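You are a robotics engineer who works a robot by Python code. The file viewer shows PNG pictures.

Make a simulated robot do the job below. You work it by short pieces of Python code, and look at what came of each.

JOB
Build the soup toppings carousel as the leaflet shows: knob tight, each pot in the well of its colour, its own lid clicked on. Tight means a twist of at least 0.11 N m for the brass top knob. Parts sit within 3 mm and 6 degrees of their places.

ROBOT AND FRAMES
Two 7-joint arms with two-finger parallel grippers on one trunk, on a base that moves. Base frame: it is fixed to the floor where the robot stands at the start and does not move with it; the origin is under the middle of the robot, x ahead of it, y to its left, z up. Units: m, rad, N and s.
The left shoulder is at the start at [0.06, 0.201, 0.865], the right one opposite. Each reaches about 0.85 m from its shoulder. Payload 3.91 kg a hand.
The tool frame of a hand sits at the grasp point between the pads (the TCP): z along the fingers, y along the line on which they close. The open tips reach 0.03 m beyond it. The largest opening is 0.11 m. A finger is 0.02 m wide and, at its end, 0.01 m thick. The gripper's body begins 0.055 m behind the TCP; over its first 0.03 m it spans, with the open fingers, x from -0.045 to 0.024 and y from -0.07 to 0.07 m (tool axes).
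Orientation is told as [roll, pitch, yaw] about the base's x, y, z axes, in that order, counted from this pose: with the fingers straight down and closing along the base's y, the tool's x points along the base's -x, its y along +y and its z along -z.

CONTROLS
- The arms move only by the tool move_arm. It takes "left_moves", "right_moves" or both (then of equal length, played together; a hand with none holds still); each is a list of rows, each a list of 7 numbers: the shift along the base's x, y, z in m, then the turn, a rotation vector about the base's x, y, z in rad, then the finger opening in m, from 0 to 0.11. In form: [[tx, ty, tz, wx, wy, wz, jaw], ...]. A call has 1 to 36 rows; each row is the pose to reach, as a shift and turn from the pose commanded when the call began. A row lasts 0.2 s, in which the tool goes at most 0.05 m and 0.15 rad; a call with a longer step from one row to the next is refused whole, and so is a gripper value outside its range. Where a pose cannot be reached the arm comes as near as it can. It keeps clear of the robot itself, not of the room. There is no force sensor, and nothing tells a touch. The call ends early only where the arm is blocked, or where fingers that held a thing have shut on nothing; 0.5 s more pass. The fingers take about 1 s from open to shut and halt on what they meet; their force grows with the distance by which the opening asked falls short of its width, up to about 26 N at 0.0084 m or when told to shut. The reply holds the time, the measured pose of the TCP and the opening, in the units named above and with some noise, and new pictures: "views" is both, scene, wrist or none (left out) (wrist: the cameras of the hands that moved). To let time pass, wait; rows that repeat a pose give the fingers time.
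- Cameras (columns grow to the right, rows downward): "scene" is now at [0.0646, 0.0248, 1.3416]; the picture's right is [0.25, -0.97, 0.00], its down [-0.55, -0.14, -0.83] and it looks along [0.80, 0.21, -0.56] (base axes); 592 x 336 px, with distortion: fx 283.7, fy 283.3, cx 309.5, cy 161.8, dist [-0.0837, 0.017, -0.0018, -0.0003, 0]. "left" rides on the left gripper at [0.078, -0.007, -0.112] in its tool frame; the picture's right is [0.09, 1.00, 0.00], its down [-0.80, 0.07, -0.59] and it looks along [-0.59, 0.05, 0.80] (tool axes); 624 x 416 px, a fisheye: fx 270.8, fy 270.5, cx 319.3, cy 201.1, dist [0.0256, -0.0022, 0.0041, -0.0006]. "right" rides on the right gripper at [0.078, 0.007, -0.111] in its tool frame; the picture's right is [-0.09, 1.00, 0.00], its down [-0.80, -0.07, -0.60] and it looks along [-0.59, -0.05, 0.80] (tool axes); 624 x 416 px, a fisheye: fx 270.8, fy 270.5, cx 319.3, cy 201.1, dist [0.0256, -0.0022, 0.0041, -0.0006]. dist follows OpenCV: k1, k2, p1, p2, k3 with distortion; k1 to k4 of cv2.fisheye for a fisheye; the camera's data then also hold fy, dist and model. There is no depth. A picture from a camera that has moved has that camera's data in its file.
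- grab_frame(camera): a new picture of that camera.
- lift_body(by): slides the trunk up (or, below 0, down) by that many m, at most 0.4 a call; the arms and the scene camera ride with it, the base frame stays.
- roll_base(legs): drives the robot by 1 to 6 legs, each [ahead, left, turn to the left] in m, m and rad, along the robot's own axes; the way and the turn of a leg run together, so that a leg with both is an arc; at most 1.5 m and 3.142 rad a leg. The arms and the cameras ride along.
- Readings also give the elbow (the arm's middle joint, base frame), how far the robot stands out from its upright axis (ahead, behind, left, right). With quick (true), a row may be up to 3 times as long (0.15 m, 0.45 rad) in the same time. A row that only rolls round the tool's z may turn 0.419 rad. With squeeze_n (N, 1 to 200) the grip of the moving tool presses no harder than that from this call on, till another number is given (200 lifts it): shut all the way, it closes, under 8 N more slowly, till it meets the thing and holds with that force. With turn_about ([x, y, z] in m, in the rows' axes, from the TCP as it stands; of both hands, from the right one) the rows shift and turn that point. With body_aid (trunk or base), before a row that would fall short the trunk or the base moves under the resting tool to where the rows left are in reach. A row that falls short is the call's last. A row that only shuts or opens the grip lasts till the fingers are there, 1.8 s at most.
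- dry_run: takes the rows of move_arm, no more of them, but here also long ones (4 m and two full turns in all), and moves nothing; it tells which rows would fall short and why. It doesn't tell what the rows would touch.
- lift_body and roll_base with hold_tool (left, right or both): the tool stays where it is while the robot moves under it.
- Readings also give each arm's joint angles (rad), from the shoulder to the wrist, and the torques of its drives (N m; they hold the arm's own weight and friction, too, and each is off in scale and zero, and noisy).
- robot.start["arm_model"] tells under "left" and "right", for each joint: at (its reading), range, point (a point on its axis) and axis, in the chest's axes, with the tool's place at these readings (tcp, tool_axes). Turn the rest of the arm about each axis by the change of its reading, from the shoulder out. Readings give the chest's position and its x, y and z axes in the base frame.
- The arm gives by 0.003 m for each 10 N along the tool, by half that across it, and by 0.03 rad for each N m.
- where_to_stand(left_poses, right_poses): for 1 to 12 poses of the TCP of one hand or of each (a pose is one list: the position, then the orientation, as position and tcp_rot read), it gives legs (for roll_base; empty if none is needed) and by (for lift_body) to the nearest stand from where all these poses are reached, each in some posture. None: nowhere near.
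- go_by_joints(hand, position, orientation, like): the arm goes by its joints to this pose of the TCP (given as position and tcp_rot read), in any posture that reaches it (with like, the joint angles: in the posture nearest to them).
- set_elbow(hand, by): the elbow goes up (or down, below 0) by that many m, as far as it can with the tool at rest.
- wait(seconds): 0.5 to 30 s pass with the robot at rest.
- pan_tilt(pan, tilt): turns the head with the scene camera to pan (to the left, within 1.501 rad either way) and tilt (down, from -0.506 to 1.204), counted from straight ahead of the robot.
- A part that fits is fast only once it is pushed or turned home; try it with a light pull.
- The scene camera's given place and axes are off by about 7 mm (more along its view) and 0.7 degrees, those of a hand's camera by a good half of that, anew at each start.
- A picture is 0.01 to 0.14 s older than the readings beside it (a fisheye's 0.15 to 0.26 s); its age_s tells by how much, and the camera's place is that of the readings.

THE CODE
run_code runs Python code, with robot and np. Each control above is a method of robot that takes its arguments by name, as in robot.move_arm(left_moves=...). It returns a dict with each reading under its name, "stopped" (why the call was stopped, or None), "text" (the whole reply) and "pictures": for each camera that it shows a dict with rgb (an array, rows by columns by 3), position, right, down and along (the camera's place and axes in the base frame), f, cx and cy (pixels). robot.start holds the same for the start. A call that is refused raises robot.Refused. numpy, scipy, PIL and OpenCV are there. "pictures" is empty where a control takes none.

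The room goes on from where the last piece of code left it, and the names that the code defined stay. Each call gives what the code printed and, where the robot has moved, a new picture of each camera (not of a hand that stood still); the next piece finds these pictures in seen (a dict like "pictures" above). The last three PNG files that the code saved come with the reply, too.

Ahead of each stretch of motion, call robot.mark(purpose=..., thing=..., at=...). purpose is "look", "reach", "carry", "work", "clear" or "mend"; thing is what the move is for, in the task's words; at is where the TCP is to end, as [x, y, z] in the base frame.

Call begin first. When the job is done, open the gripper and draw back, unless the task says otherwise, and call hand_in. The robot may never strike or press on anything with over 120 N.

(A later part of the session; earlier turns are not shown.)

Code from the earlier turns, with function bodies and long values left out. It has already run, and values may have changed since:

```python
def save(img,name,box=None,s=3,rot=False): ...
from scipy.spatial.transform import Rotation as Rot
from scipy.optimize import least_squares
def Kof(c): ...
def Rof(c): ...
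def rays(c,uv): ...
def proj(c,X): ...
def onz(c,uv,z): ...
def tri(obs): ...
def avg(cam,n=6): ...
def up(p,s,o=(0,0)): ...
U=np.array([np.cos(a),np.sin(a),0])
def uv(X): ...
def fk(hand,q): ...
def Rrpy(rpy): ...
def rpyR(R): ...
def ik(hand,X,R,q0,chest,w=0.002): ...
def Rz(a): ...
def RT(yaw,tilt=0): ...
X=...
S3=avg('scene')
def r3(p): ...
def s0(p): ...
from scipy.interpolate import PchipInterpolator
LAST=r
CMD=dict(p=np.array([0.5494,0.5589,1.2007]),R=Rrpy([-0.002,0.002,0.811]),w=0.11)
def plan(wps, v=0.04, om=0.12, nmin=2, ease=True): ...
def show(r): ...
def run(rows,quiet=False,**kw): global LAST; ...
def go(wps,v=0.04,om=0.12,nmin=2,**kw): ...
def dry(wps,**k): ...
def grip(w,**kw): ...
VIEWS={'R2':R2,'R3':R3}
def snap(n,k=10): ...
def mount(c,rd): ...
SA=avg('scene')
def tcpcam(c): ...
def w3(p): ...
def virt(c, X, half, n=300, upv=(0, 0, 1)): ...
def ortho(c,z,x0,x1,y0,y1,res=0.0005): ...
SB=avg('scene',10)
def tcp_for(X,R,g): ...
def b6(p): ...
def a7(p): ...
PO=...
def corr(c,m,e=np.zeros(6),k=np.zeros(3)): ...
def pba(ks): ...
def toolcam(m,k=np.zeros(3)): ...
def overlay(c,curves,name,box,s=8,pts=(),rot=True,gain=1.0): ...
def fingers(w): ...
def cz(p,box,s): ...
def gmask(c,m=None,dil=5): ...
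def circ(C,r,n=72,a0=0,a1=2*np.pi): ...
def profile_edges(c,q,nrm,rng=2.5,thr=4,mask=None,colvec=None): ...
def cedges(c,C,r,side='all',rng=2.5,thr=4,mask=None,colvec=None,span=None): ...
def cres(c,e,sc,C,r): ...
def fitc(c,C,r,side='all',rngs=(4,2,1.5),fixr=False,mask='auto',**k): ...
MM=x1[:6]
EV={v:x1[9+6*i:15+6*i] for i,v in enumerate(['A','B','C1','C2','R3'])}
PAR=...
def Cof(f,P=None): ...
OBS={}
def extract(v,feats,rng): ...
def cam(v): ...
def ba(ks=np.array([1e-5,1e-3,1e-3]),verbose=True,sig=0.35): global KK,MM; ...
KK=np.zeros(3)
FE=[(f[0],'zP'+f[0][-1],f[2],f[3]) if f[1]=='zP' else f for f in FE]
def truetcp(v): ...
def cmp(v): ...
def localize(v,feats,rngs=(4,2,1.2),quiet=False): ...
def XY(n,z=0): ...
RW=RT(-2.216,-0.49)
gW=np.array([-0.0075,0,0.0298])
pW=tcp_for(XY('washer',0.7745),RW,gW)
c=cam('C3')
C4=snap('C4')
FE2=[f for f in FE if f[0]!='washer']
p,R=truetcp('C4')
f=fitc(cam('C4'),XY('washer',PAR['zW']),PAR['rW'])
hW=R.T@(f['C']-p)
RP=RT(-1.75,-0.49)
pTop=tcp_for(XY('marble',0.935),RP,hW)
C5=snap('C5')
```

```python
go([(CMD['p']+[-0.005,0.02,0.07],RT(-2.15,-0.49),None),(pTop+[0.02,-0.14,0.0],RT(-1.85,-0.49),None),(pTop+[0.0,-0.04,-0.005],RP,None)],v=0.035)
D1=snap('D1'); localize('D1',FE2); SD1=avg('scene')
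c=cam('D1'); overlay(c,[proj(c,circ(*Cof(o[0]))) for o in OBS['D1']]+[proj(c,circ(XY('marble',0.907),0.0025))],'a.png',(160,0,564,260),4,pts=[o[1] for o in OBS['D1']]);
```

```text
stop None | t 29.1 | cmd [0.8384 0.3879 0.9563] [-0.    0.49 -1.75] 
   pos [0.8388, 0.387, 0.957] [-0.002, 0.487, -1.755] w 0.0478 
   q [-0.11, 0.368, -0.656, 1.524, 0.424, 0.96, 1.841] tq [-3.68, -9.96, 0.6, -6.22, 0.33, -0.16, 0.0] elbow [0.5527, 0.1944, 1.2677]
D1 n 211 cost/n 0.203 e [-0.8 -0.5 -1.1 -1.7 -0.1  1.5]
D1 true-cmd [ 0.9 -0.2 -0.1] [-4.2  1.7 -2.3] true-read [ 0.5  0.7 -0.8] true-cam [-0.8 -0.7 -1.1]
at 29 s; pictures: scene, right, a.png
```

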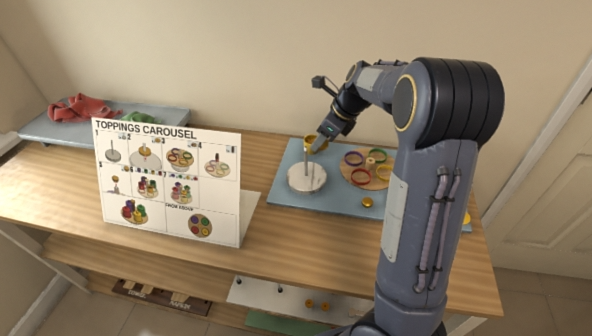

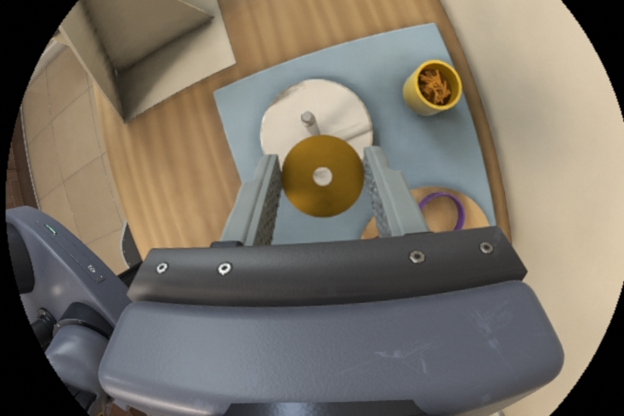

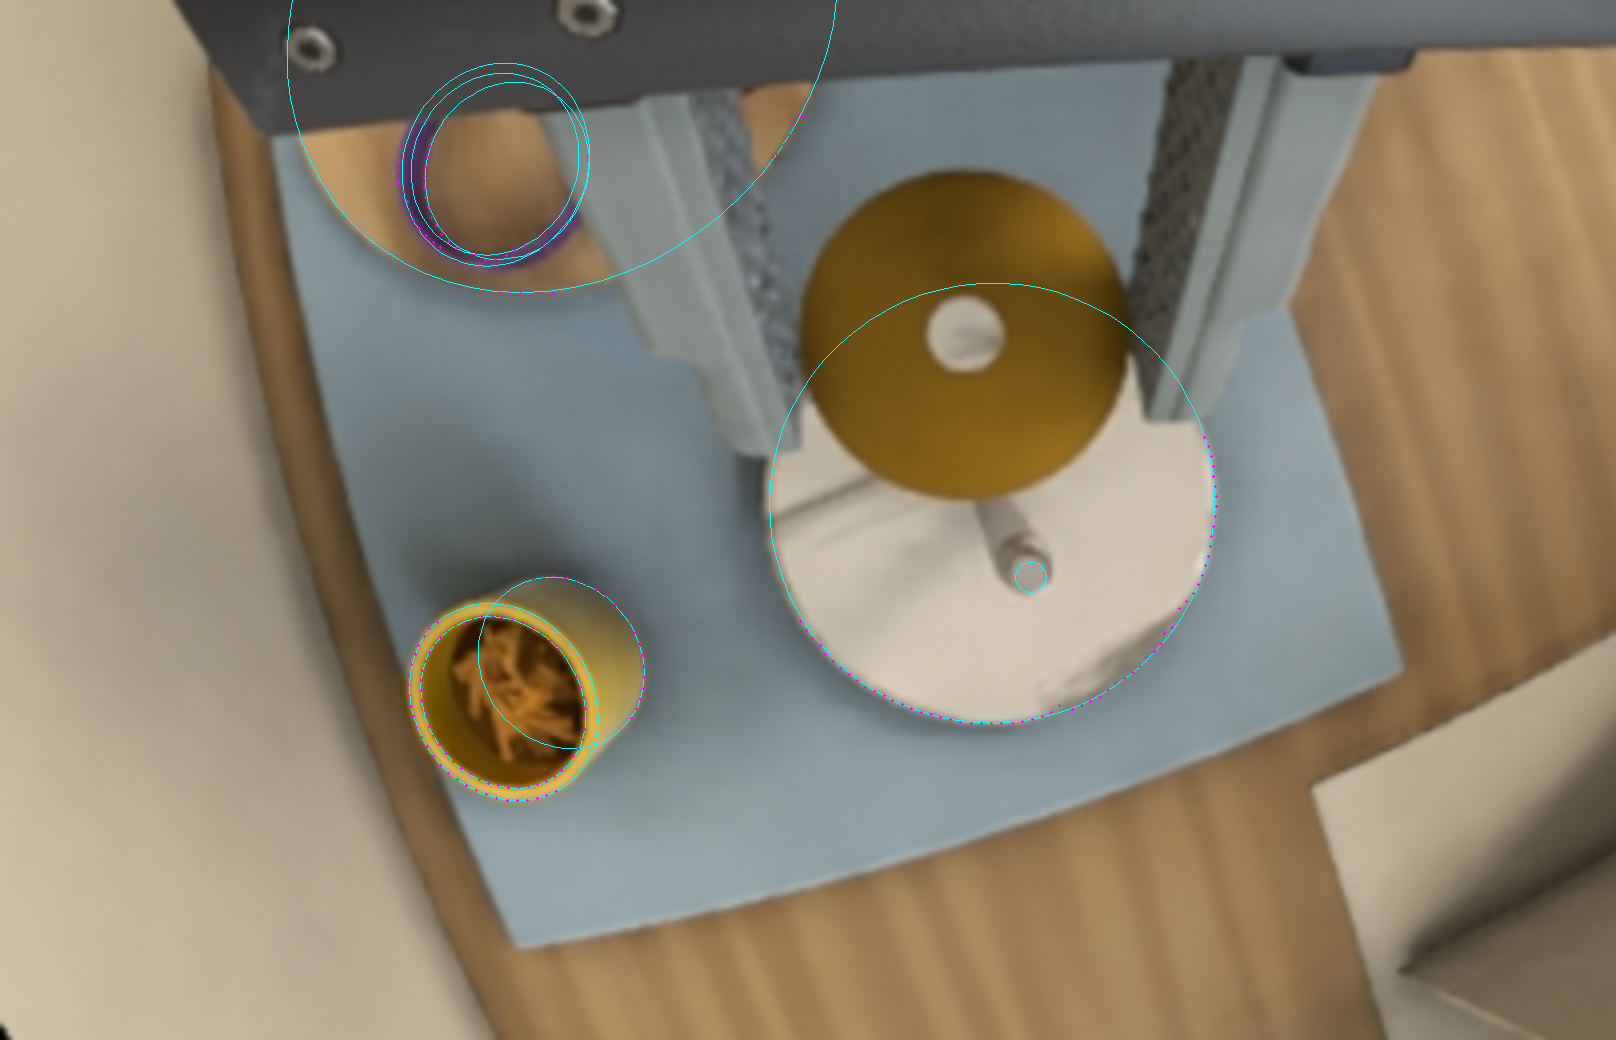

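```python
tipobs={'A':PO['tip']['A'],'R3':PO['tip']['R3'],'D1':cz((1030,578),(160,0,564,260),4)}
print(tri([(cam(v),q) for v,q in tipobs.items()]))
p,R=truetcp('D1'); d=XY('marble',0.9185)-(p+R@hW); print(d)
go([(CMD['p']+d*[0.8,0.8,0.3],None,None),(CMD['p']+d,None,None)],v=0.015)
D2=snap('D2'); localize('D2',FE2)
p,R=truetcp('D2'); print('washer top',p+R@hW,XY('marble'))
c=cam('D2'); overlay(c,[proj(c,circ(XY('marble',0.907),0.0025))],'a.png',(282,136,362,216),12);
```

```text
(array([0.8406, 0.4356, 0.9083]), [0.0005, 0.0009, 0.0004])
[-0.0009  0.0403 -0.0114]
t: 30.4
left_position: [0.2816, 0.8438, 1.1199]
left_tcp_rot: [0.001, 0.002, 0.809]
left_width: 0.1099
left_joint angles: [-0.007, 0.295, -0.058, 1.065, -0.339, 1.754, -0.113]
left_joint torques: [-5.01, -9.77, 2.48, -4.48, -0.03, -0.15, -0.02]
left_elbow: [0.0972, 0.5966, 1.2681]
right_position: [0.8386, 0.4263, 0.9478]
right_tcp_rot: [-0.004, 0.485, -1.754]
right_width: 0.0359
right_joint angles: [-0.141, 0.44, -0.634, 1.489, 0.44, 0.925, 1.895]
right_joint torques: [-3.01, -9.7, 0.98, -6.36, 0.36, -0.13, 0.01]
right_elbow: [0.5627, 0.2165, 1.2588]
right joints allow a turn about the tool's z of: [1.396, -5.934]
trunk travel left (down, up): [-0.409, 0.181]
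robot x, y, heading: [0.2139, 0.2699, 0.811]
stands out: [0.582, 0.287, 0.416, 0.459]
chest position: [0.2133, 0.2697, 0.9651]
chest axes: [[0.6896, 0.7242, -0.002], [-0.7242, 0.6896, 0.0], [0.0014, 0.0015, 1.0]]
head pan, tilt: [-0.55, 0.78]
stopped in row 5 (right hand): the held thing left the tool; the commanded pose is now the measured one
Traceback (most recent call last):
  File "code27", line 5, in <module>
    go([(CMD['p']+d*[0.8,0.8,0.3],None,None),(CMD['p']+d,None,None)],v=0.015)
    ~~^^^^^^^^^^^^^^^^^^^^^^^^^^^^^^^^^^^^^^^^^^^^^^^^^^^^^^^^^^^^^^^^^^^^^^^
  File "code12", line 42, in go
    def go(wps,v=0.04,om=0.12,nmin=2,**kw): return run(plan(wps,v,om,nmin),**kw)
                                                   ~~~^^^^^^^^^^^^^^^^^^^^^^^^^^
  File "code12", line 37, in run
    raise RuntimeError('stopped: '+str(r['stopped']))
RuntimeError: stopped: stopped in row 5 (right hand): the held thing left the tool; the commanded pose is now the measured one
at 30 s; pictures: scene, right
```

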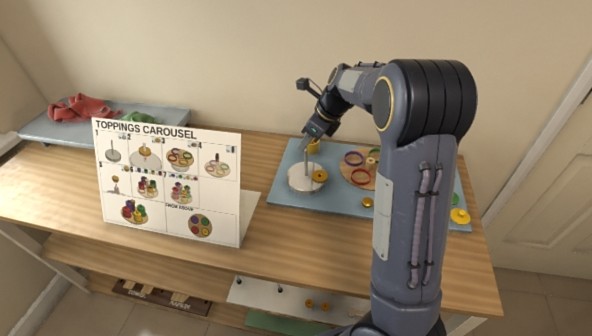

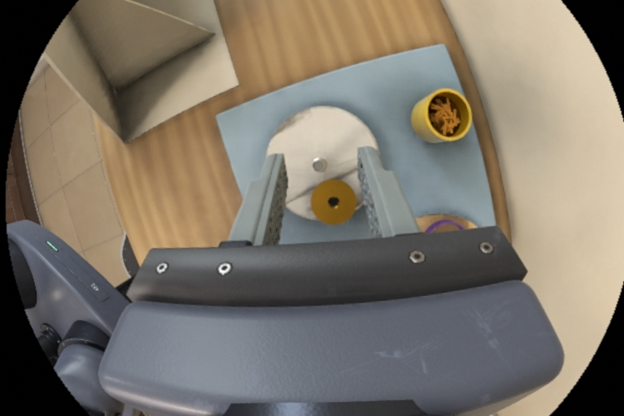

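```python
D2=snap('D2'); localize('D2',FE2)
for v in ('C4','C5','D1'):
    c=dict(cam('C4')); c['rgb']=VIEWS[v]['rgb']
    f=fitc(c,XY('washer',PAR['zW']),PAR['rW']); g=fitc(c,XY('washer',PAR['zW']),0.005); print(v,f['C']*1000,f['r']*1000,g['C']*1000,g['r']*1000)
c=cam('D2'); X=onz(c,(333,201),PAR['zM']+0.006)[0]; f=fitc(c,X,0.024); print(f['C'],f['r'],f['rms'],f['C']-XY('marble'))
p,R=truetcp('D1'); print('washer was at',p+R@hW)
overlay(c,[proj(c,circ(*Cof(o[0]))) for o in OBS['D2']]+[proj(c,circ(XY('marble',0.908),0.0025)),proj(c,circ(f['C'],f['r']))],'a.png',(230,80,490,250),6);
SD2=avg('scene'); save(SD2,'b.png',(270,120,400,215),10)
```

```text
D2 n 130 cost/n 0.693 e [ 2.6 -0.4 -2.4  0.  -2.5  1.3]
D2 true-cmd [ 3.1 -0.5 -2.1] [-1.2 -3.3 -1.3] true-read [ 3.1 -0.5 -2.1] true-cam [ 2.9 -0.5 -2.4]
Traceback (most recent call last):
  File "code28", line 5, in <module>
    f=fitc(c,XY('washer',PAR['zW']),PAR['rW']); g=fitc(c,XY('washer',PAR['zW']),0.005); print(v,f['C']*1000,f['r']*1000,g['C']*1000,g['r']*1000)
                                                                                                                        ~^^^^^
TypeError: 'NoneType' object is not subscriptable
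at 30 s; pictures: none, as the robot has not moved
```

```python
for v in ('C4','C5','D1'):
    c=dict(cam('C4')); c['rgb']=VIEWS[v]['rgb']
    f=fitc(c,XY('washer',PAR['zW']),PAR['rW'],rngs=(2,1.5)); g=fitc(c,XY('washer',PAR['zW']),0.005,rngs=(2,1.5),mask=None); print(v,f['C']*1000,f['r']*1000,g['C']*1000,g['r']*1000)
c=cam('D2'); X=onz(c,(333,201),PAR['zM']+0.006)[0]; f=fitc(c,X,0.024); print(f['C'],f['r'],f['rms'],f['C']-XY('marble'))
p,R=truetcp('D1'); print('washer was at',p+R@hW)
overlay(c,[proj(c,circ(*Cof(o[0]))) for o in OBS['D2']]+[proj(c,circ(XY('marble',0.908),0.0025)),proj(c,circ(f['C'],f['r']))],'a.png',(230,80,490,250),6);
SD2=avg('scene'); save(np.hstack([SD1['rgb'][120:215,270:350],SD2['rgb'][120:215,270:350]]),'b.png',None,10)
save(np.hstack([x['rgb'][120:230,260:385] for x in (D1,C5,C4)]),'c.png',None,4.5,True)
```

```text
C4 [943.8789  -5.8243 778.8804] 23.980362982541326 [943.9162  -5.8278 778.8804] 4.958222948035223
C5 [943.8374  -5.7745 778.8804] 23.884298701253552 [943.9308  -5.8546 778.8804] 5.32941541236213
D1 [943.7588  -5.886  778.8804] 23.839002705359295 [943.8261  -5.8121 778.8804] 5.368180945748244
[0.8429 0.3982 0.7969] 0.023868627238167912 0.14384587698218873 [ 0.0028 -0.0372  0.7969]
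washer was at [0.841  0.3951 0.9299]
at 30 s; pictures: a.png, b.png, c.png
```

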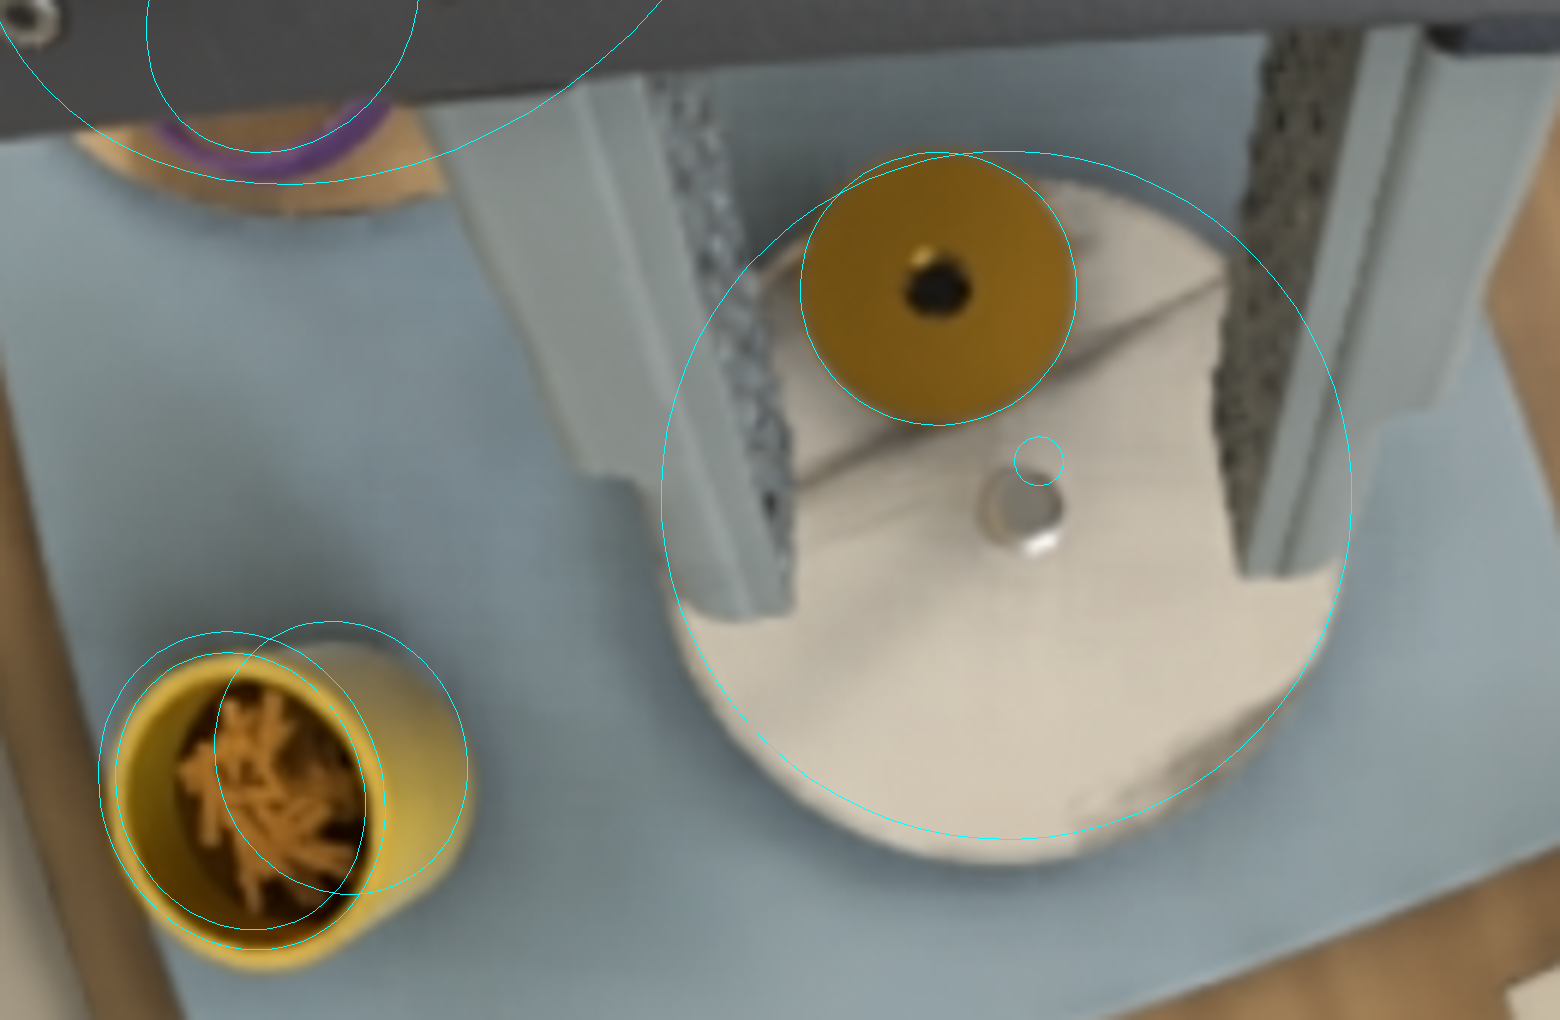

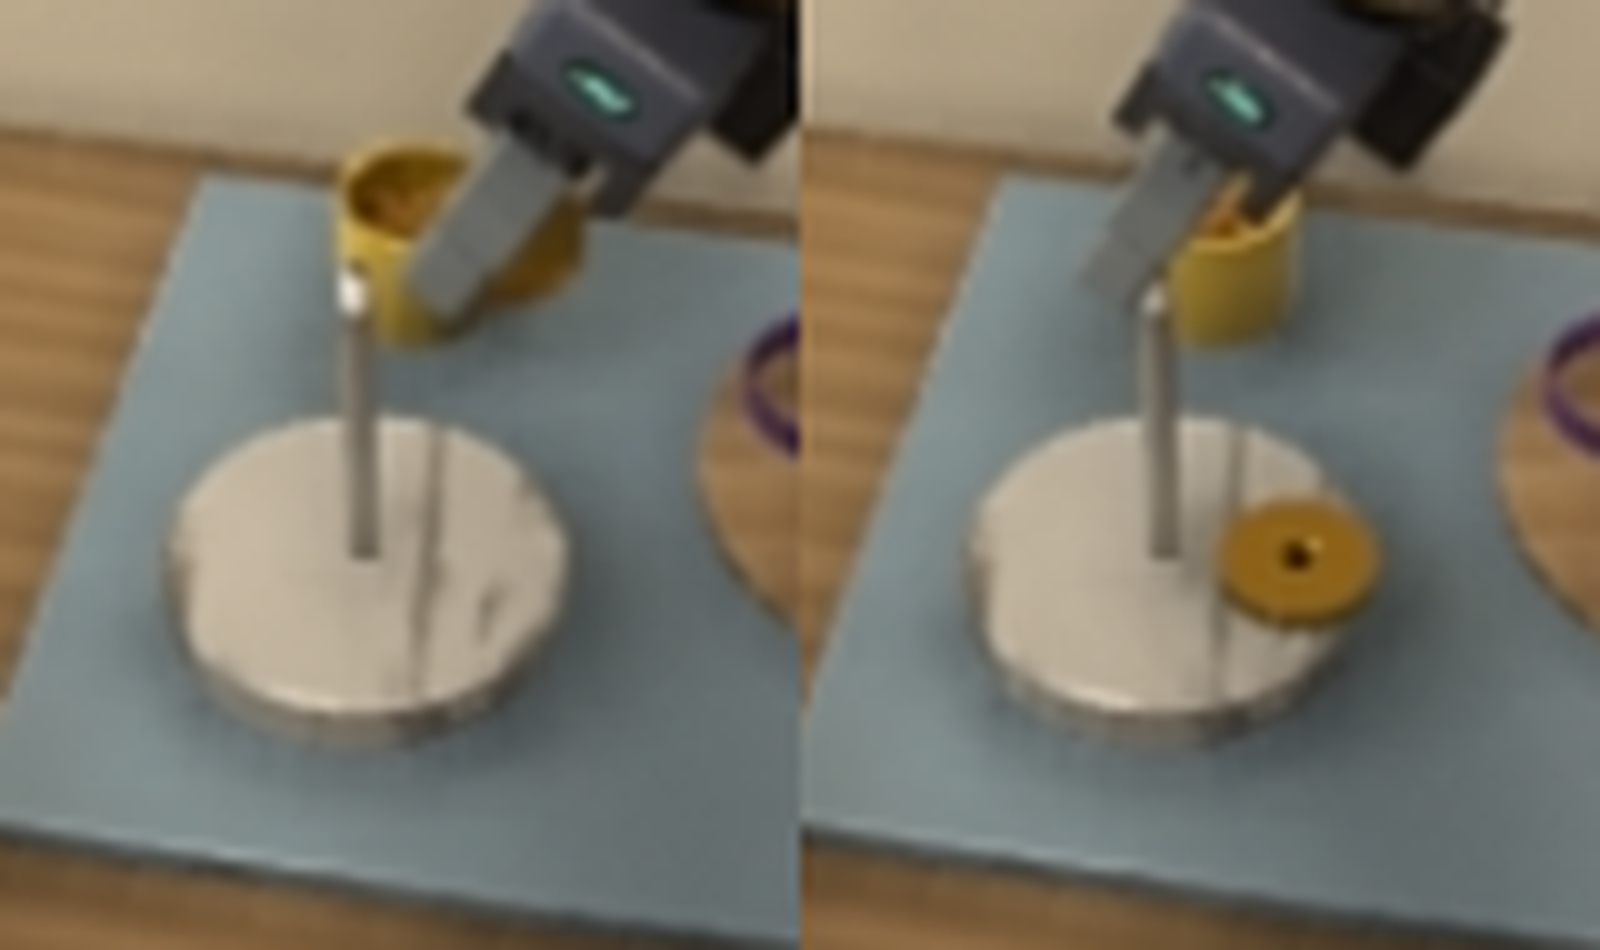

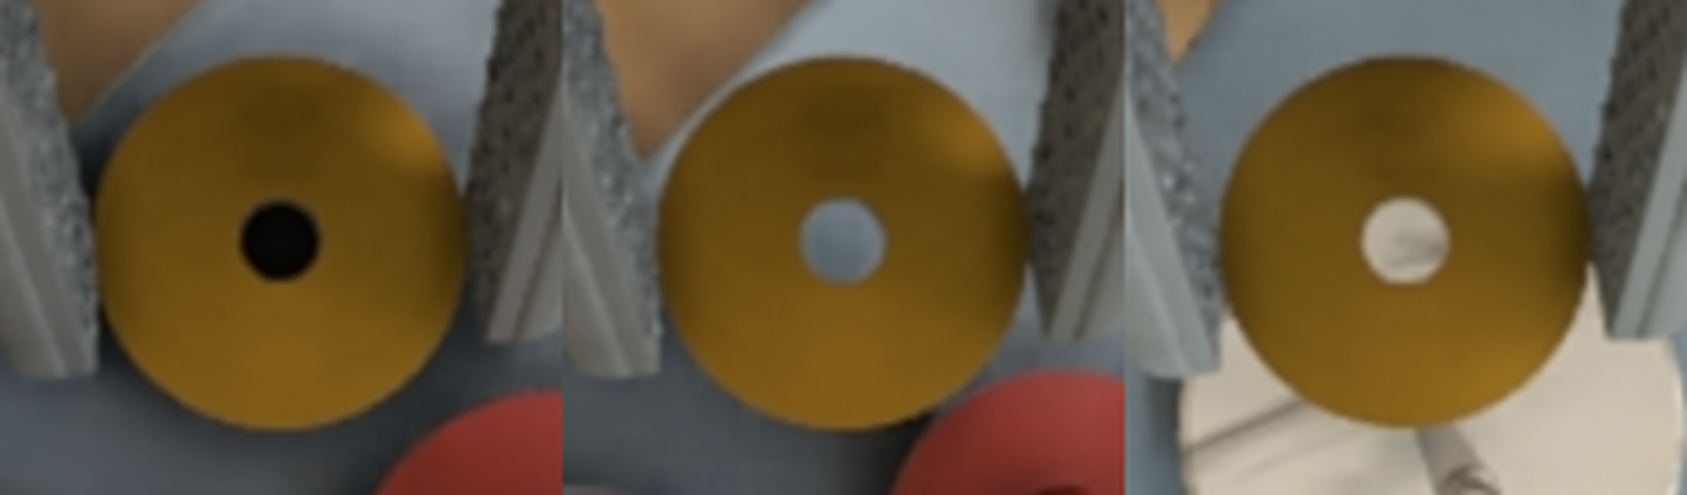

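```python
def settle(s=0.5):
    global LAST
    LAST=robot.wait(seconds=s); return LAST
OBS.pop('D2'); EV.pop('D2')
show(settle())
D3=snap('D3',20); localize('D3',FE2)
c=cam('D3'); X=onz(c,(333,205),PAR['zM']+0.006)[0]; f=fitc(c,X,0.024); print(f['C'],f['r'],f['rms'],f['C']-XY('marble')); W2=f['C']
SD3=avg('scene',20)
ims=[]
for v,Cc in (('D3',W2),('C2',XY('washer',PAR['zW'])),('C1',XY('washer',PAR['zW'])),('B',XY('washer',PAR['zW']))):
    ims.append(ortho(cam(v),Cc[2],Cc[0]-.03,Cc[0]+.03,Cc[1]-.03,Cc[1]+.03,0.00015)[:400,:400])
save(np.clip(np.hstack(ims)*1.4,0,255),'a.png',None,1)
overlay(c,[proj(c,circ(*Cof(o[0]))) for o in OBS['D3']]+[proj(c,circ(XY('marble',0.908),0.0025))],'b.png',(230,80,490,250),6);
save(np.hstack([SD3['rgb'][163:189,307:333],S3['rgb'][166:192,439:465]]),'c.png',None,25)
```

```text
stop None | t 30.9 | cmd [0.8386 0.4263 0.9478] [-0.004  0.485 -1.754] 
   pos [0.8386, 0.4262, 0.9477] [-0.003, 0.485, -1.755] w 0.0359 
   q [-0.141, 0.44, -0.634, 1.491, 0.44, 0.923, 1.894] tq [-3.39, -10.51, 0.73, -6.02, 0.28, -0.05, -0.02] elbow [0.5627, 0.2165, 1.2588]
D3 n 156 cost/n 0.181 e [ 0.4  0.2 -2.2 -2.  -0.5 -2.4]
D3 true-cmd [ 0.6 -0.3 -2. ] [-2.1 -1.7 -5.5] true-read [ 0.6 -0.2 -1.9] true-cam [ 0.5 -0.  -2.1]
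[0.8411 0.3939 0.7969] 0.024248889185995118 0.15506175462300045 [ 0.001  -0.0415  0.7969]
at 31 s; pictures: scene, a.png, b.png, c.png
```

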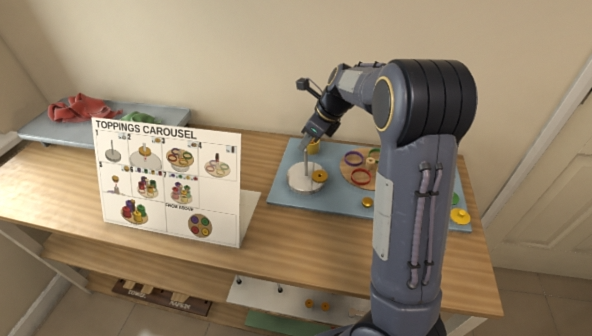

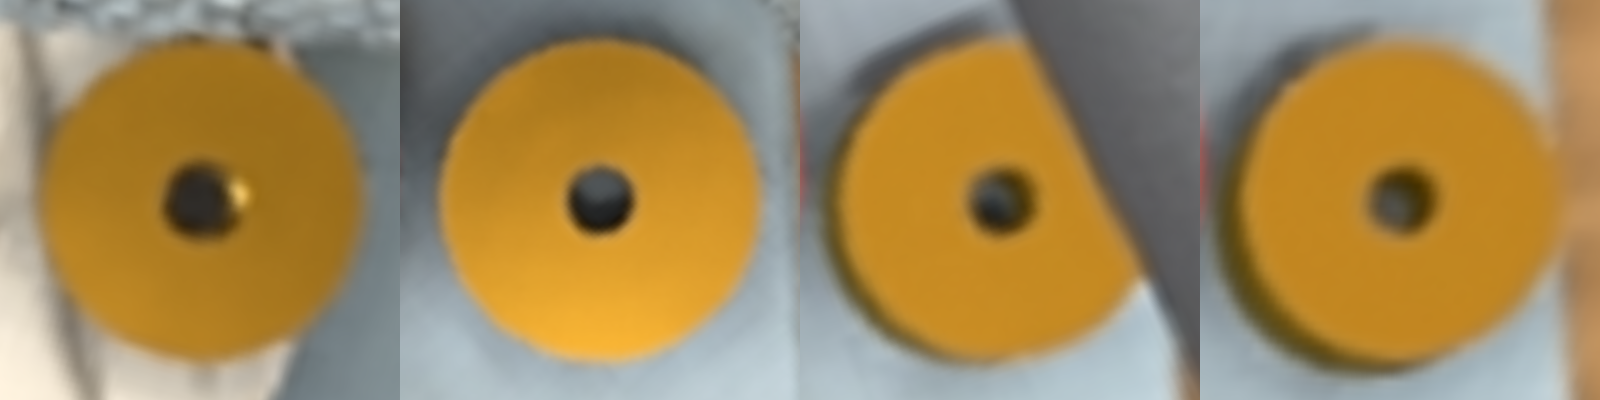

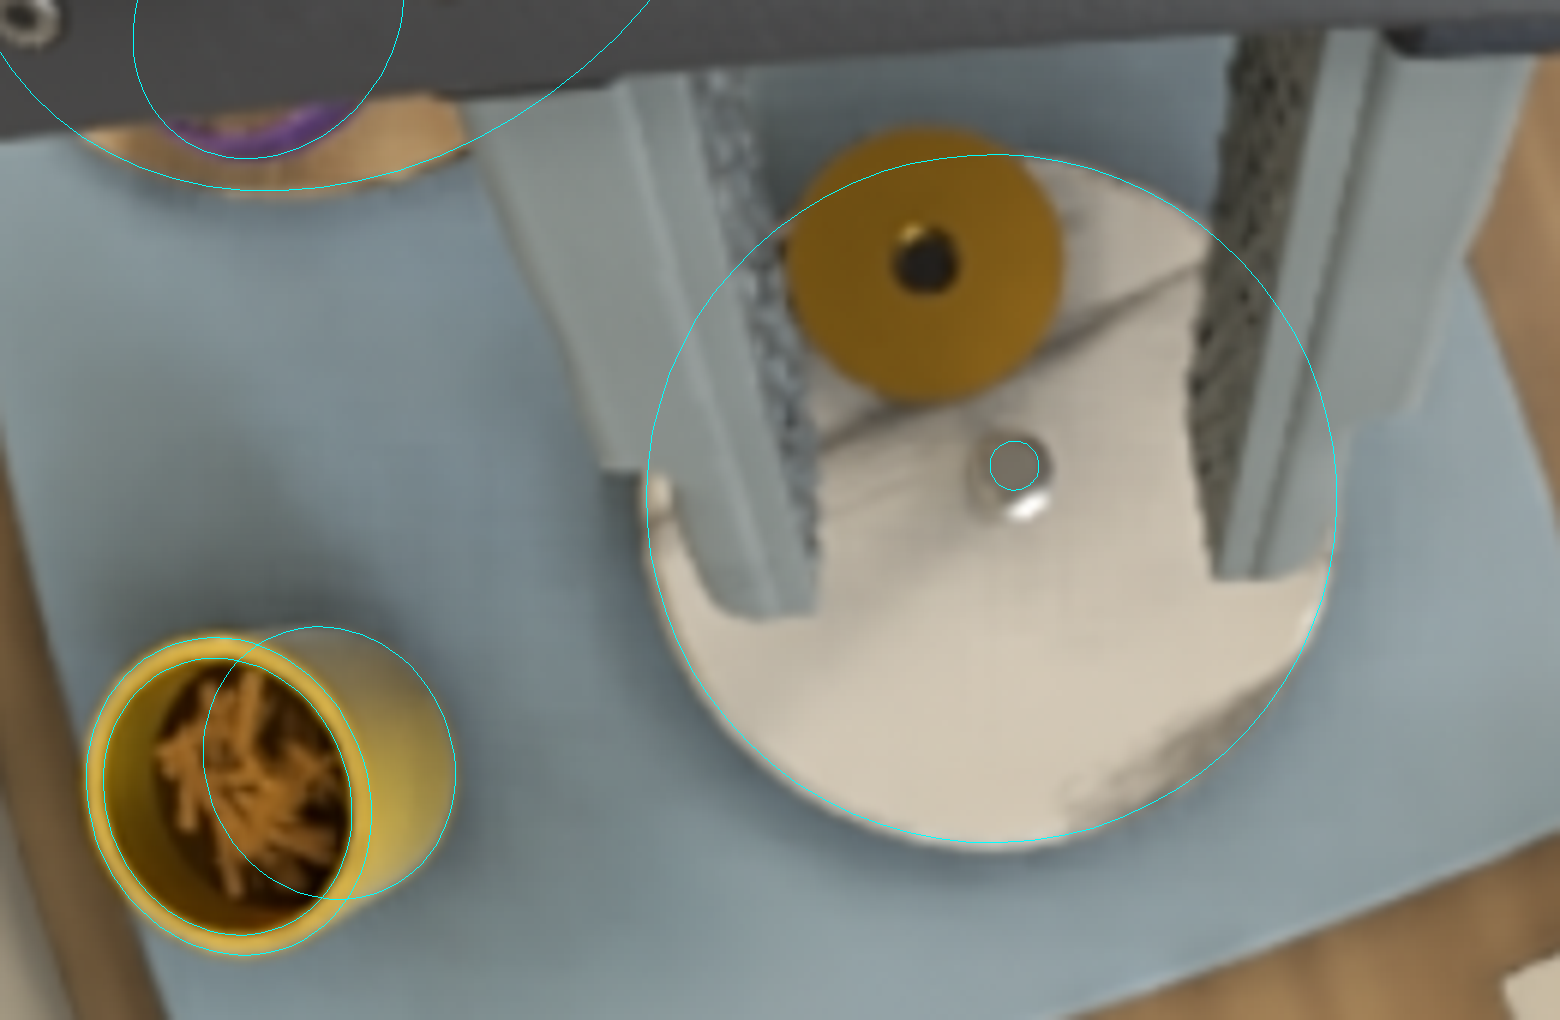

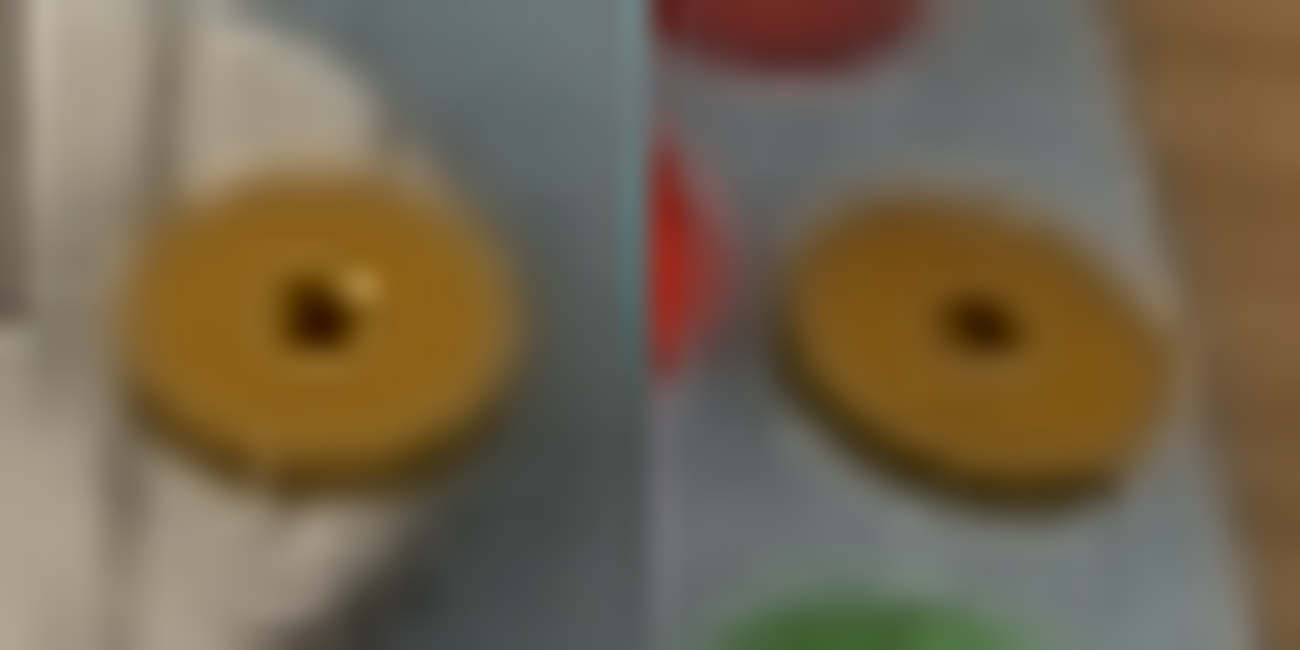

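```python
# scene camera correction from known points
def s9(p): return up(p,9,(255,120))
sp=[(s9((1039,361)),XY('tray',PAR['zH'])),(s9((510,170)),XY('potY',PAR['zPY'])),(s9((463,496)),XY('marble',PAR['zM']+.001)),(s9((1249,659)),np.array([0.797,0.1771,0.8306])),(s9((452,241)),XY('marble',0.908)),(up((1130,448),2.5),XY('washer',PAR['zW']))]
s=least_squares(lambda m:np.r_[(proj(corr(SB,m),[x for _,x in sp])-[q for q,_ in sp]).ravel()/0.3,m[:3]/0.006,m[3:]/0.01],np.zeros(6),x_scale=1e-3); MS=s.x; print(MS,s.fun.round(1))
def boxes(w):
    Bx={'rail':(-.035,.024,-.07,.07,-.075,-.055),'body':(-.045,.028,-.072,.072,-.118,-.075),'back':(-.078,-.035,-.025,.025,-.155,-.105),'cam':(.06,.108,-.015,.029,-.145,-.098),'wrist':(-.045,.045,-.045,.045,-.25,-.118)}
    for sg,n in((1,'f+'),(-1,'f-')):
        Bx[n]=(-.0097,.0097,*sorted((sg*w/2,sg*(w/2+.01))),0,.0298); Bx[n+'u']=(-.0097,.0097,*sorted((sg*w/2,sg*(w/2+.017))),-.055,0.001)
    return Bx
def bedges(b):
    E=[]
    for ax in range(3):
        o=[i for i in range(3) if i!=ax]
        for i in (0,1):
            for j in (0,1):
                n=max(2,int((b[2*ax+1]-b[2*ax])/0.003)); q=np.zeros((n,3)); q[:,ax]=np.linspace(b[2*ax],b[2*ax+1],n); q[:,o[0]]=b[2*o[0]+i]; q[:,o[1]]=b[2*o[1]+j]; E.append(q)
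    return E
p,R=truetcp('D3'); sc=corr(SD3,MS)
im1=overlay(sc,[proj(sc,p+e@R.T) for b in boxes(0.036).values() for e in bedges(b)],None,(280,50,380,160),8); im2=overlay(sc,[],None,(280,50,380,160),8)
save(np.hstack([np.array(im1),np.array(im2)]),'a.png',None,1,True)
p,R=truetcp('A'); sc=corr(SA,MS)
im1=overlay(sc,[proj(sc,p+e@R.T) for b in boxes(0.11).values() for e in bedges(b)],None,(280,40,380,150),8); im2=overlay(sc,[],None,(280,40,380,150),8)
save(np.hstack([np.array(im1),np.array(im2)]),'b.png',None,1,True)
```

```text
[ 0.0017 -0.0004 -0.0046  0.0021 -0.0062  0.0102] [ 1.1  0.3 -0.3  0.5 -0.8 -0.4  0.2  1.1  0.4 -0.9 -0.5 -0.8  0.3 -0.1 -0.8  0.2 -0.6  1. ]
at 31 s; pictures: a.png, b.png
```

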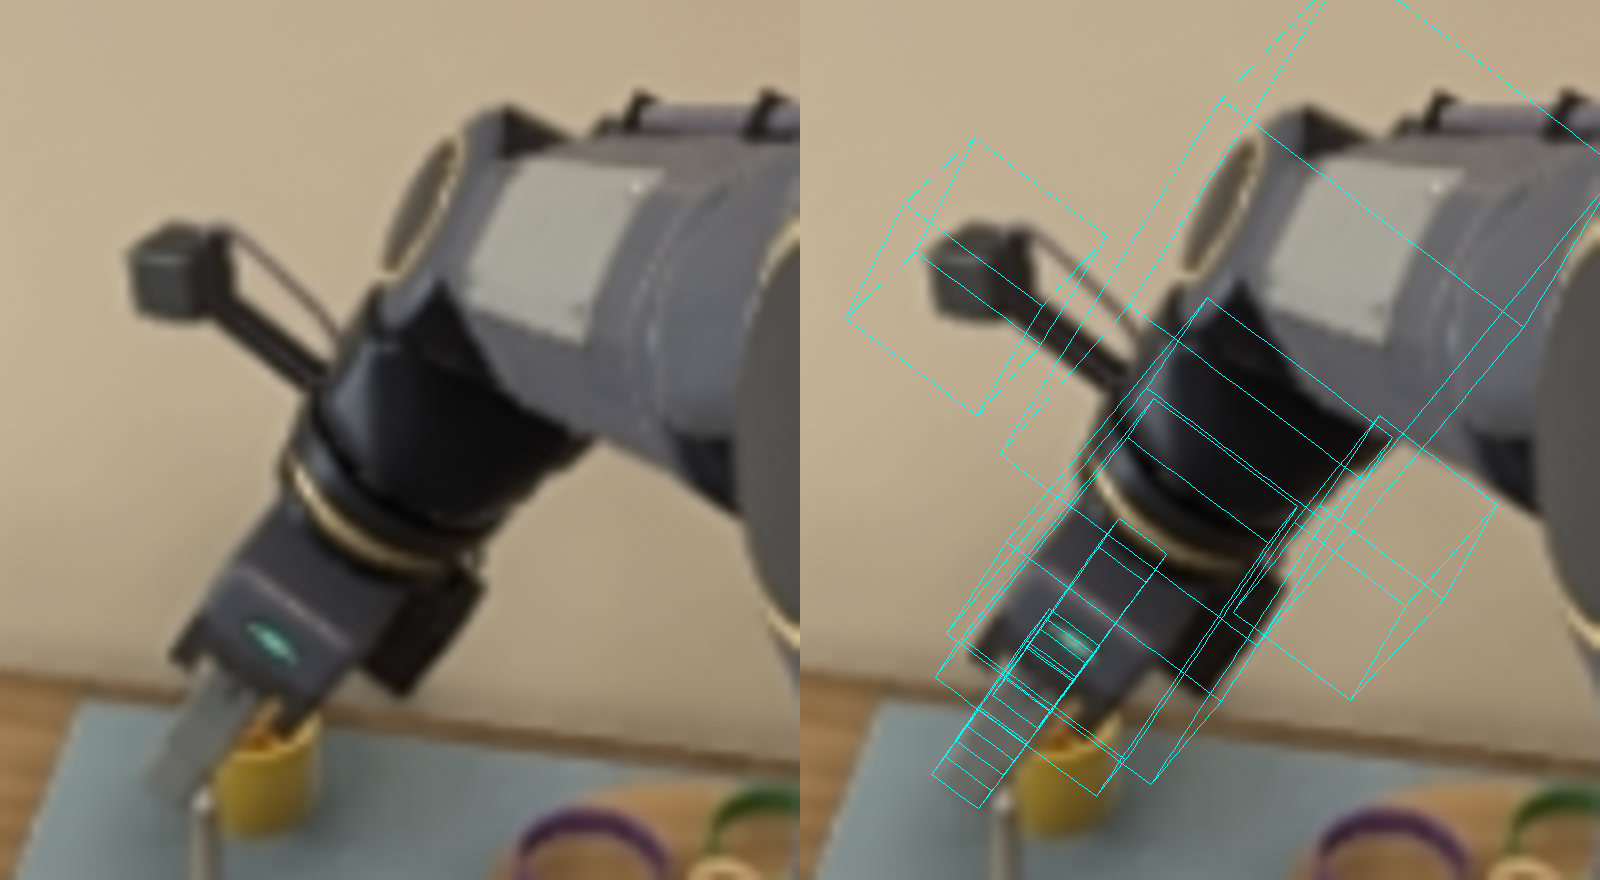

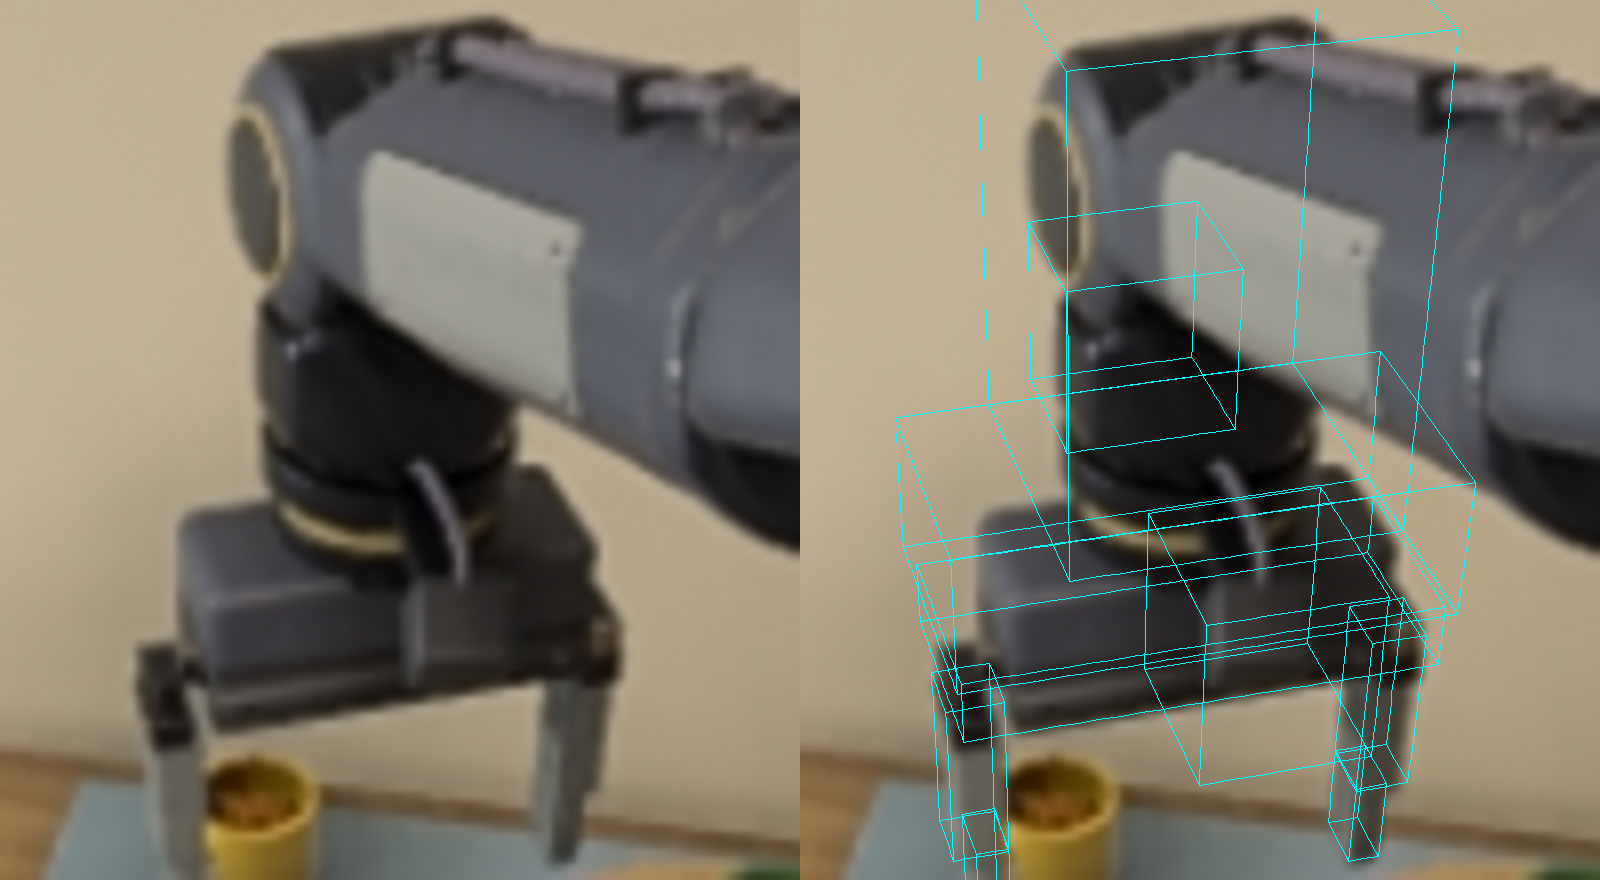

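```python
def boxes(w):
    Bx={'body':(-.024,.024,-.062,.062,-.105,-.055),'back':(-.046,-.02,-.062,.03,-.115,-.068),'cam':(.02,.103,-.012,.026,-.14,-.10),'wrist':(-.04,.04,-.04,.04,-.25,-.105)}
    for sg,n in((1,'f+'),(-1,'f-')):
        Bx[n]=(-.0097,.0097,*sorted((sg*w/2,sg*(w/2+.01))),0,.0298); Bx[n+'u']=(-.0097,.0097,*sorted((sg*w/2,sg*(w/2+.016))),-.06,0.005)
    return Bx
def bsurf(b,st=0.004):
    g=[np.linspace(b[2*i],b[2*i+1],max(2,int((b[2*i+1]-b[2*i])/st)+1)) for i in range(3)]
    I=np.stack(np.meshgrid(*[np.arange(len(x)) for x in g],indexing='ij'),-1).reshape(-1,3); n=np.array([len(x) for x in g])
    I=I[((I==0)|(I==n-1)).any(1)]; return np.stack([g[i][I[:,i]] for i in range(3)],1)
ZM=PAR['zmat']
SC={'post':(*XY('marble')[:2],.0043,ZM,.9085),'marble':(*XY('marble')[:2],.062,ZM,.7925),'tray':(*XY('tray')[:2],.095,ZM,.787),'hub':(*XY('tray')[:2],.0141,ZM,.807),'sleeve':(.797,.1771,.012,ZM,.831),'knob':(.789,.239,.018,ZM,.80)}
for k in 'RGYP':
    SC['pot'+k]=(*XY('pot'+k)[:2],.027,ZM,.8192); SC['lid'+k]=(*XY('lid'+k)[:2],.027,ZM,.782); SC['lk'+k]=(*XY('lid'+k)[:2],.008,ZM,.799)
def clear(rows,skip=(),thr=0.03,sub=2):
    best={}; Q=np.vstack([np.r_[np.zeros(6),CMD['w']],rows])
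    for t in np.arange(1,len(rows)*sub+1)/sub:
        i=min(int(t),len(rows)-1); e=Q[i]+(Q[i+1]-Q[i])*(t-i); R=Rot.from_rotvec(e[3:6]).as_matrix()@CMD['R']; p=CMD['p']+e[:3]
        for bn,b in boxes(e[6]).items():
            X=p+bsurf(b)@R.T; D={'mat':X[:,2].min()-ZM,'wall':1.075-(X@U).max()}
            q=uv(X); top=np.clip(0.766+(q[:,0]-0.61)*1.55,0.766,1.02)
            D['leaflet']=np.linalg.norm(np.c_[np.maximum(0.488-q[:,1],0),np.maximum(q[:,0]-0.81,0),np.maximum(q[:,2]-top,0)*np.where(top<1.02,0.54,1)],axis=1).min()
            for n,(x,y,rr,z0,z1) in SC.items():
                a_=np.hypot(X[:,0]-x,X[:,1]-y)-rr; b_=np.maximum(X[:,2]-z1,z0-X[:,2])
                D[n]=(np.hypot(np.maximum(a_,0),np.maximum(b_,0))+np.minimum(np.maximum(a_,b_),0)).min()
            for n,d in D.items():
                if n not in skip and d<best.get(n,(thr,))[0]: best[n]=(d,bn,t)
    print('clearance mm:',{n:(round(float(d)*1000,1),b,float(t)) for n,(d,b,t) in best.items()})
def plan(wps,v=0.04,om=0.12,nmin=2,ease=True,g=None):
    # wps: list of (place of tool point g, R or None, jaw or None); one flowing path through them
    g=np.zeros(3) if g is None else np.asarray(g,float); g0=CMD['R']@g
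    Q=[np.r_[0,0,0,0,0,0,CMD['w']]]
    for p,R,w in wps:
        rv=Q[-1][3:6] if R is None else Rot.from_matrix(R@CMD['R'].T).as_rotvec()
        an=np.linalg.norm(rv)
        if an>1 and np.linalg.norm(rv*(1-2*np.pi/an)-Q[-1][3:6])<np.linalg.norm(rv-Q[-1][3:6]): rv=rv*(1-2*np.pi/an)
        Q.append(np.r_[np.asarray(p,float)-CMD['p']-g0,rv,Q[-1][6] if w is None else w])
    Q=np.array(Q); d=np.diff(Q,axis=0); vs=np.broadcast_to(v,(len(d),))
    c=np.maximum.reduce([np.linalg.norm(d[:,:3],axis=1)/vs,np.linalg.norm(d[:,3:6],axis=1)/om,np.full(len(d),0.2)])
    s=np.r_[0,np.cumsum(c)]; f=PchipInterpolator(s,Q)
    n=max(nmin,int(np.ceil(s[-1]+(2 if ease and s[-1]>2 else 0))))
    while True:
        wgt=np.ones(n)
        if ease and n>=5: wgt[[0,-1]]=0.33; wgt[[1,-2]]=0.7
        rows=f(np.cumsum(wgt)/wgt.sum()*s[-1]); rows[-1]=Q[-1]
        rows[:,:3]+=g0-Rot.from_rotvec(rows[:,3:6]).apply(g0)
        dd=np.diff(np.vstack([Q[0],rows]),axis=0)
        if np.linalg.norm(dd[:,:3],axis=1).max()<0.049 and np.linalg.norm(dd[:,3:6],axis=1).max()<0.147: break
        n+=1
    rows[:,6]=np.round(np.clip(rows[:,6],0,0.11),4)
    return rows
def go(wps,v=0.04,om=0.12,nmin=2,g=None,**kw): return run(plan(wps,v,om,nmin,g=g),**kw)
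def dry(wps,skip=(),**k):
    rows=plan(wps,**k); print(len(rows),'rows:',robot.dry_run(right_moves=rows.tolist())['text']); clear(rows,skip); return rows
def RL(yaw,ldir,lean):
    # hand leaning by 'lean' toward the compass direction ldir (degrees)
    yaw,ldir,lean=np.radians([yaw,ldir,lean])
    return Rot.from_rotvec(lean*np.array([-np.sin(ldir),np.cos(ldir),0])).as_matrix()@RT(yaw)
def RD(yaw,tilt=0): return RT(np.radians(yaw),np.radians(tilt))
print(np.allclose(RL(45,225,42),RD(45,42)))
PAR['w2x'],PAR['w2y'],PAR['zW2']=W2
g2=np.array([0.0097,0,0.0298])   # lowest finger corner when the camera side is low
R2_=RD(50,40); Wc=XY('w2')
wp=[(Wc+[-0.008,-0.005,0.925],RL(-70,-107,30),0.045),(Wc+[-0.015,-0.02,0.90],RL(-10,-118,36),0.058),(Wc+[-0.006,-0.008,0.835],RL(45,-130,40),0.058),(Wc+[0,0,0.804],R2_,0.058)]
rows=dry(wp,g=g2,v=0.02,om=0.14)
for v in ('D1','D3'): print(tri([(cam('A'),PO['tip']['A']),(cam(v),tipobs['D1'] if v=='D1' else cz((1015,468),(230,80,490,250),6))]))
print('knob',tri([(cam('A'),w3((1101,640))),(cam('C2'),w3((1560,357))),(cam('R3'),r3((1074,622)))]))
```

```text
True
25 rows: every row is in reach
clearance mm: {'post': (12.1, 'f+', 25.0), 'marble': (11.5, 'f+', 25.0)}
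(array([0.8403, 0.4353, 0.9081]), [0.0002, 0.0002])
(array([0.8403, 0.4355, 0.9079]), [0.0003, 0.0003])
knob (array([0.7882, 0.2411, 0.7843]), [0.0002, 0.0006, 0.0004])
at 31 s; pictures: scene
```

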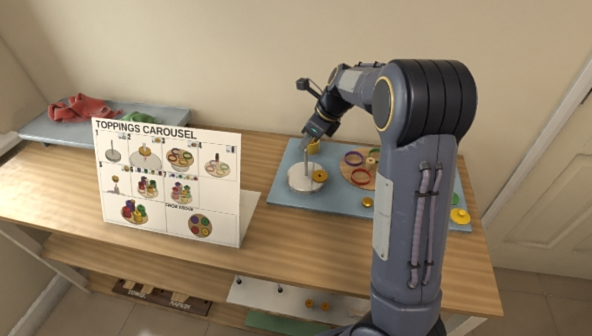

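```python
robot.mark(purpose='mend',thing='fallen brass washer',at=tcp_for(Wc+[0,0,0.793],R2_,g2).tolist())
run(rows,squeeze_n=200)
E1=snap('E1'); localize('E1',FE2)
c=cam('E1'); f=fitc(c,W2,0.0239,side='far',rngs=(3,2,1.5)); print(f['C'],f['r'],f['rms'],W2)
overlay(c,[proj(c,circ(*Cof(o[0]))) for o in OBS['E1']]+[proj(c,circ(W2,.0239)),proj(c,circ(W2-[0,0,.006],.0239))],'a.png',(190,90,470,260),6);
```

```text
stop None | t 36.2 | cmd [0.8335 0.3849 0.8331] [ 0.    -0.698  0.873] 
   pos [0.8345, 0.3845, 0.8332] [0.001, -0.699, 0.869] w 0.0573 
   q [0.607, 0.428, 0.187, 1.946, 0.396, 0.031, -1.047] tq [-2.95, -12.01, 2.87, -3.69, -0.13, -0.33, 0.06] elbow [0.6124, 0.1325, 1.2295]
E1 n 682 cost/n 0.454 e [ 0.5 -2.5  1.1  0.9  5.4 -3.5]
E1 true-cmd [-0.2 -3.1  0.3] [ 1.8  7.7 -6.2] true-read [-1.1 -2.7  0.2] true-cam [ 0.7 -2.8  0.8]
[0.8465 0.3998 0.7969] 0.02536603892288949 0.1326977911530657 [0.8411 0.3939 0.7969]
at 36 s; pictures: scene, right, a.png
```

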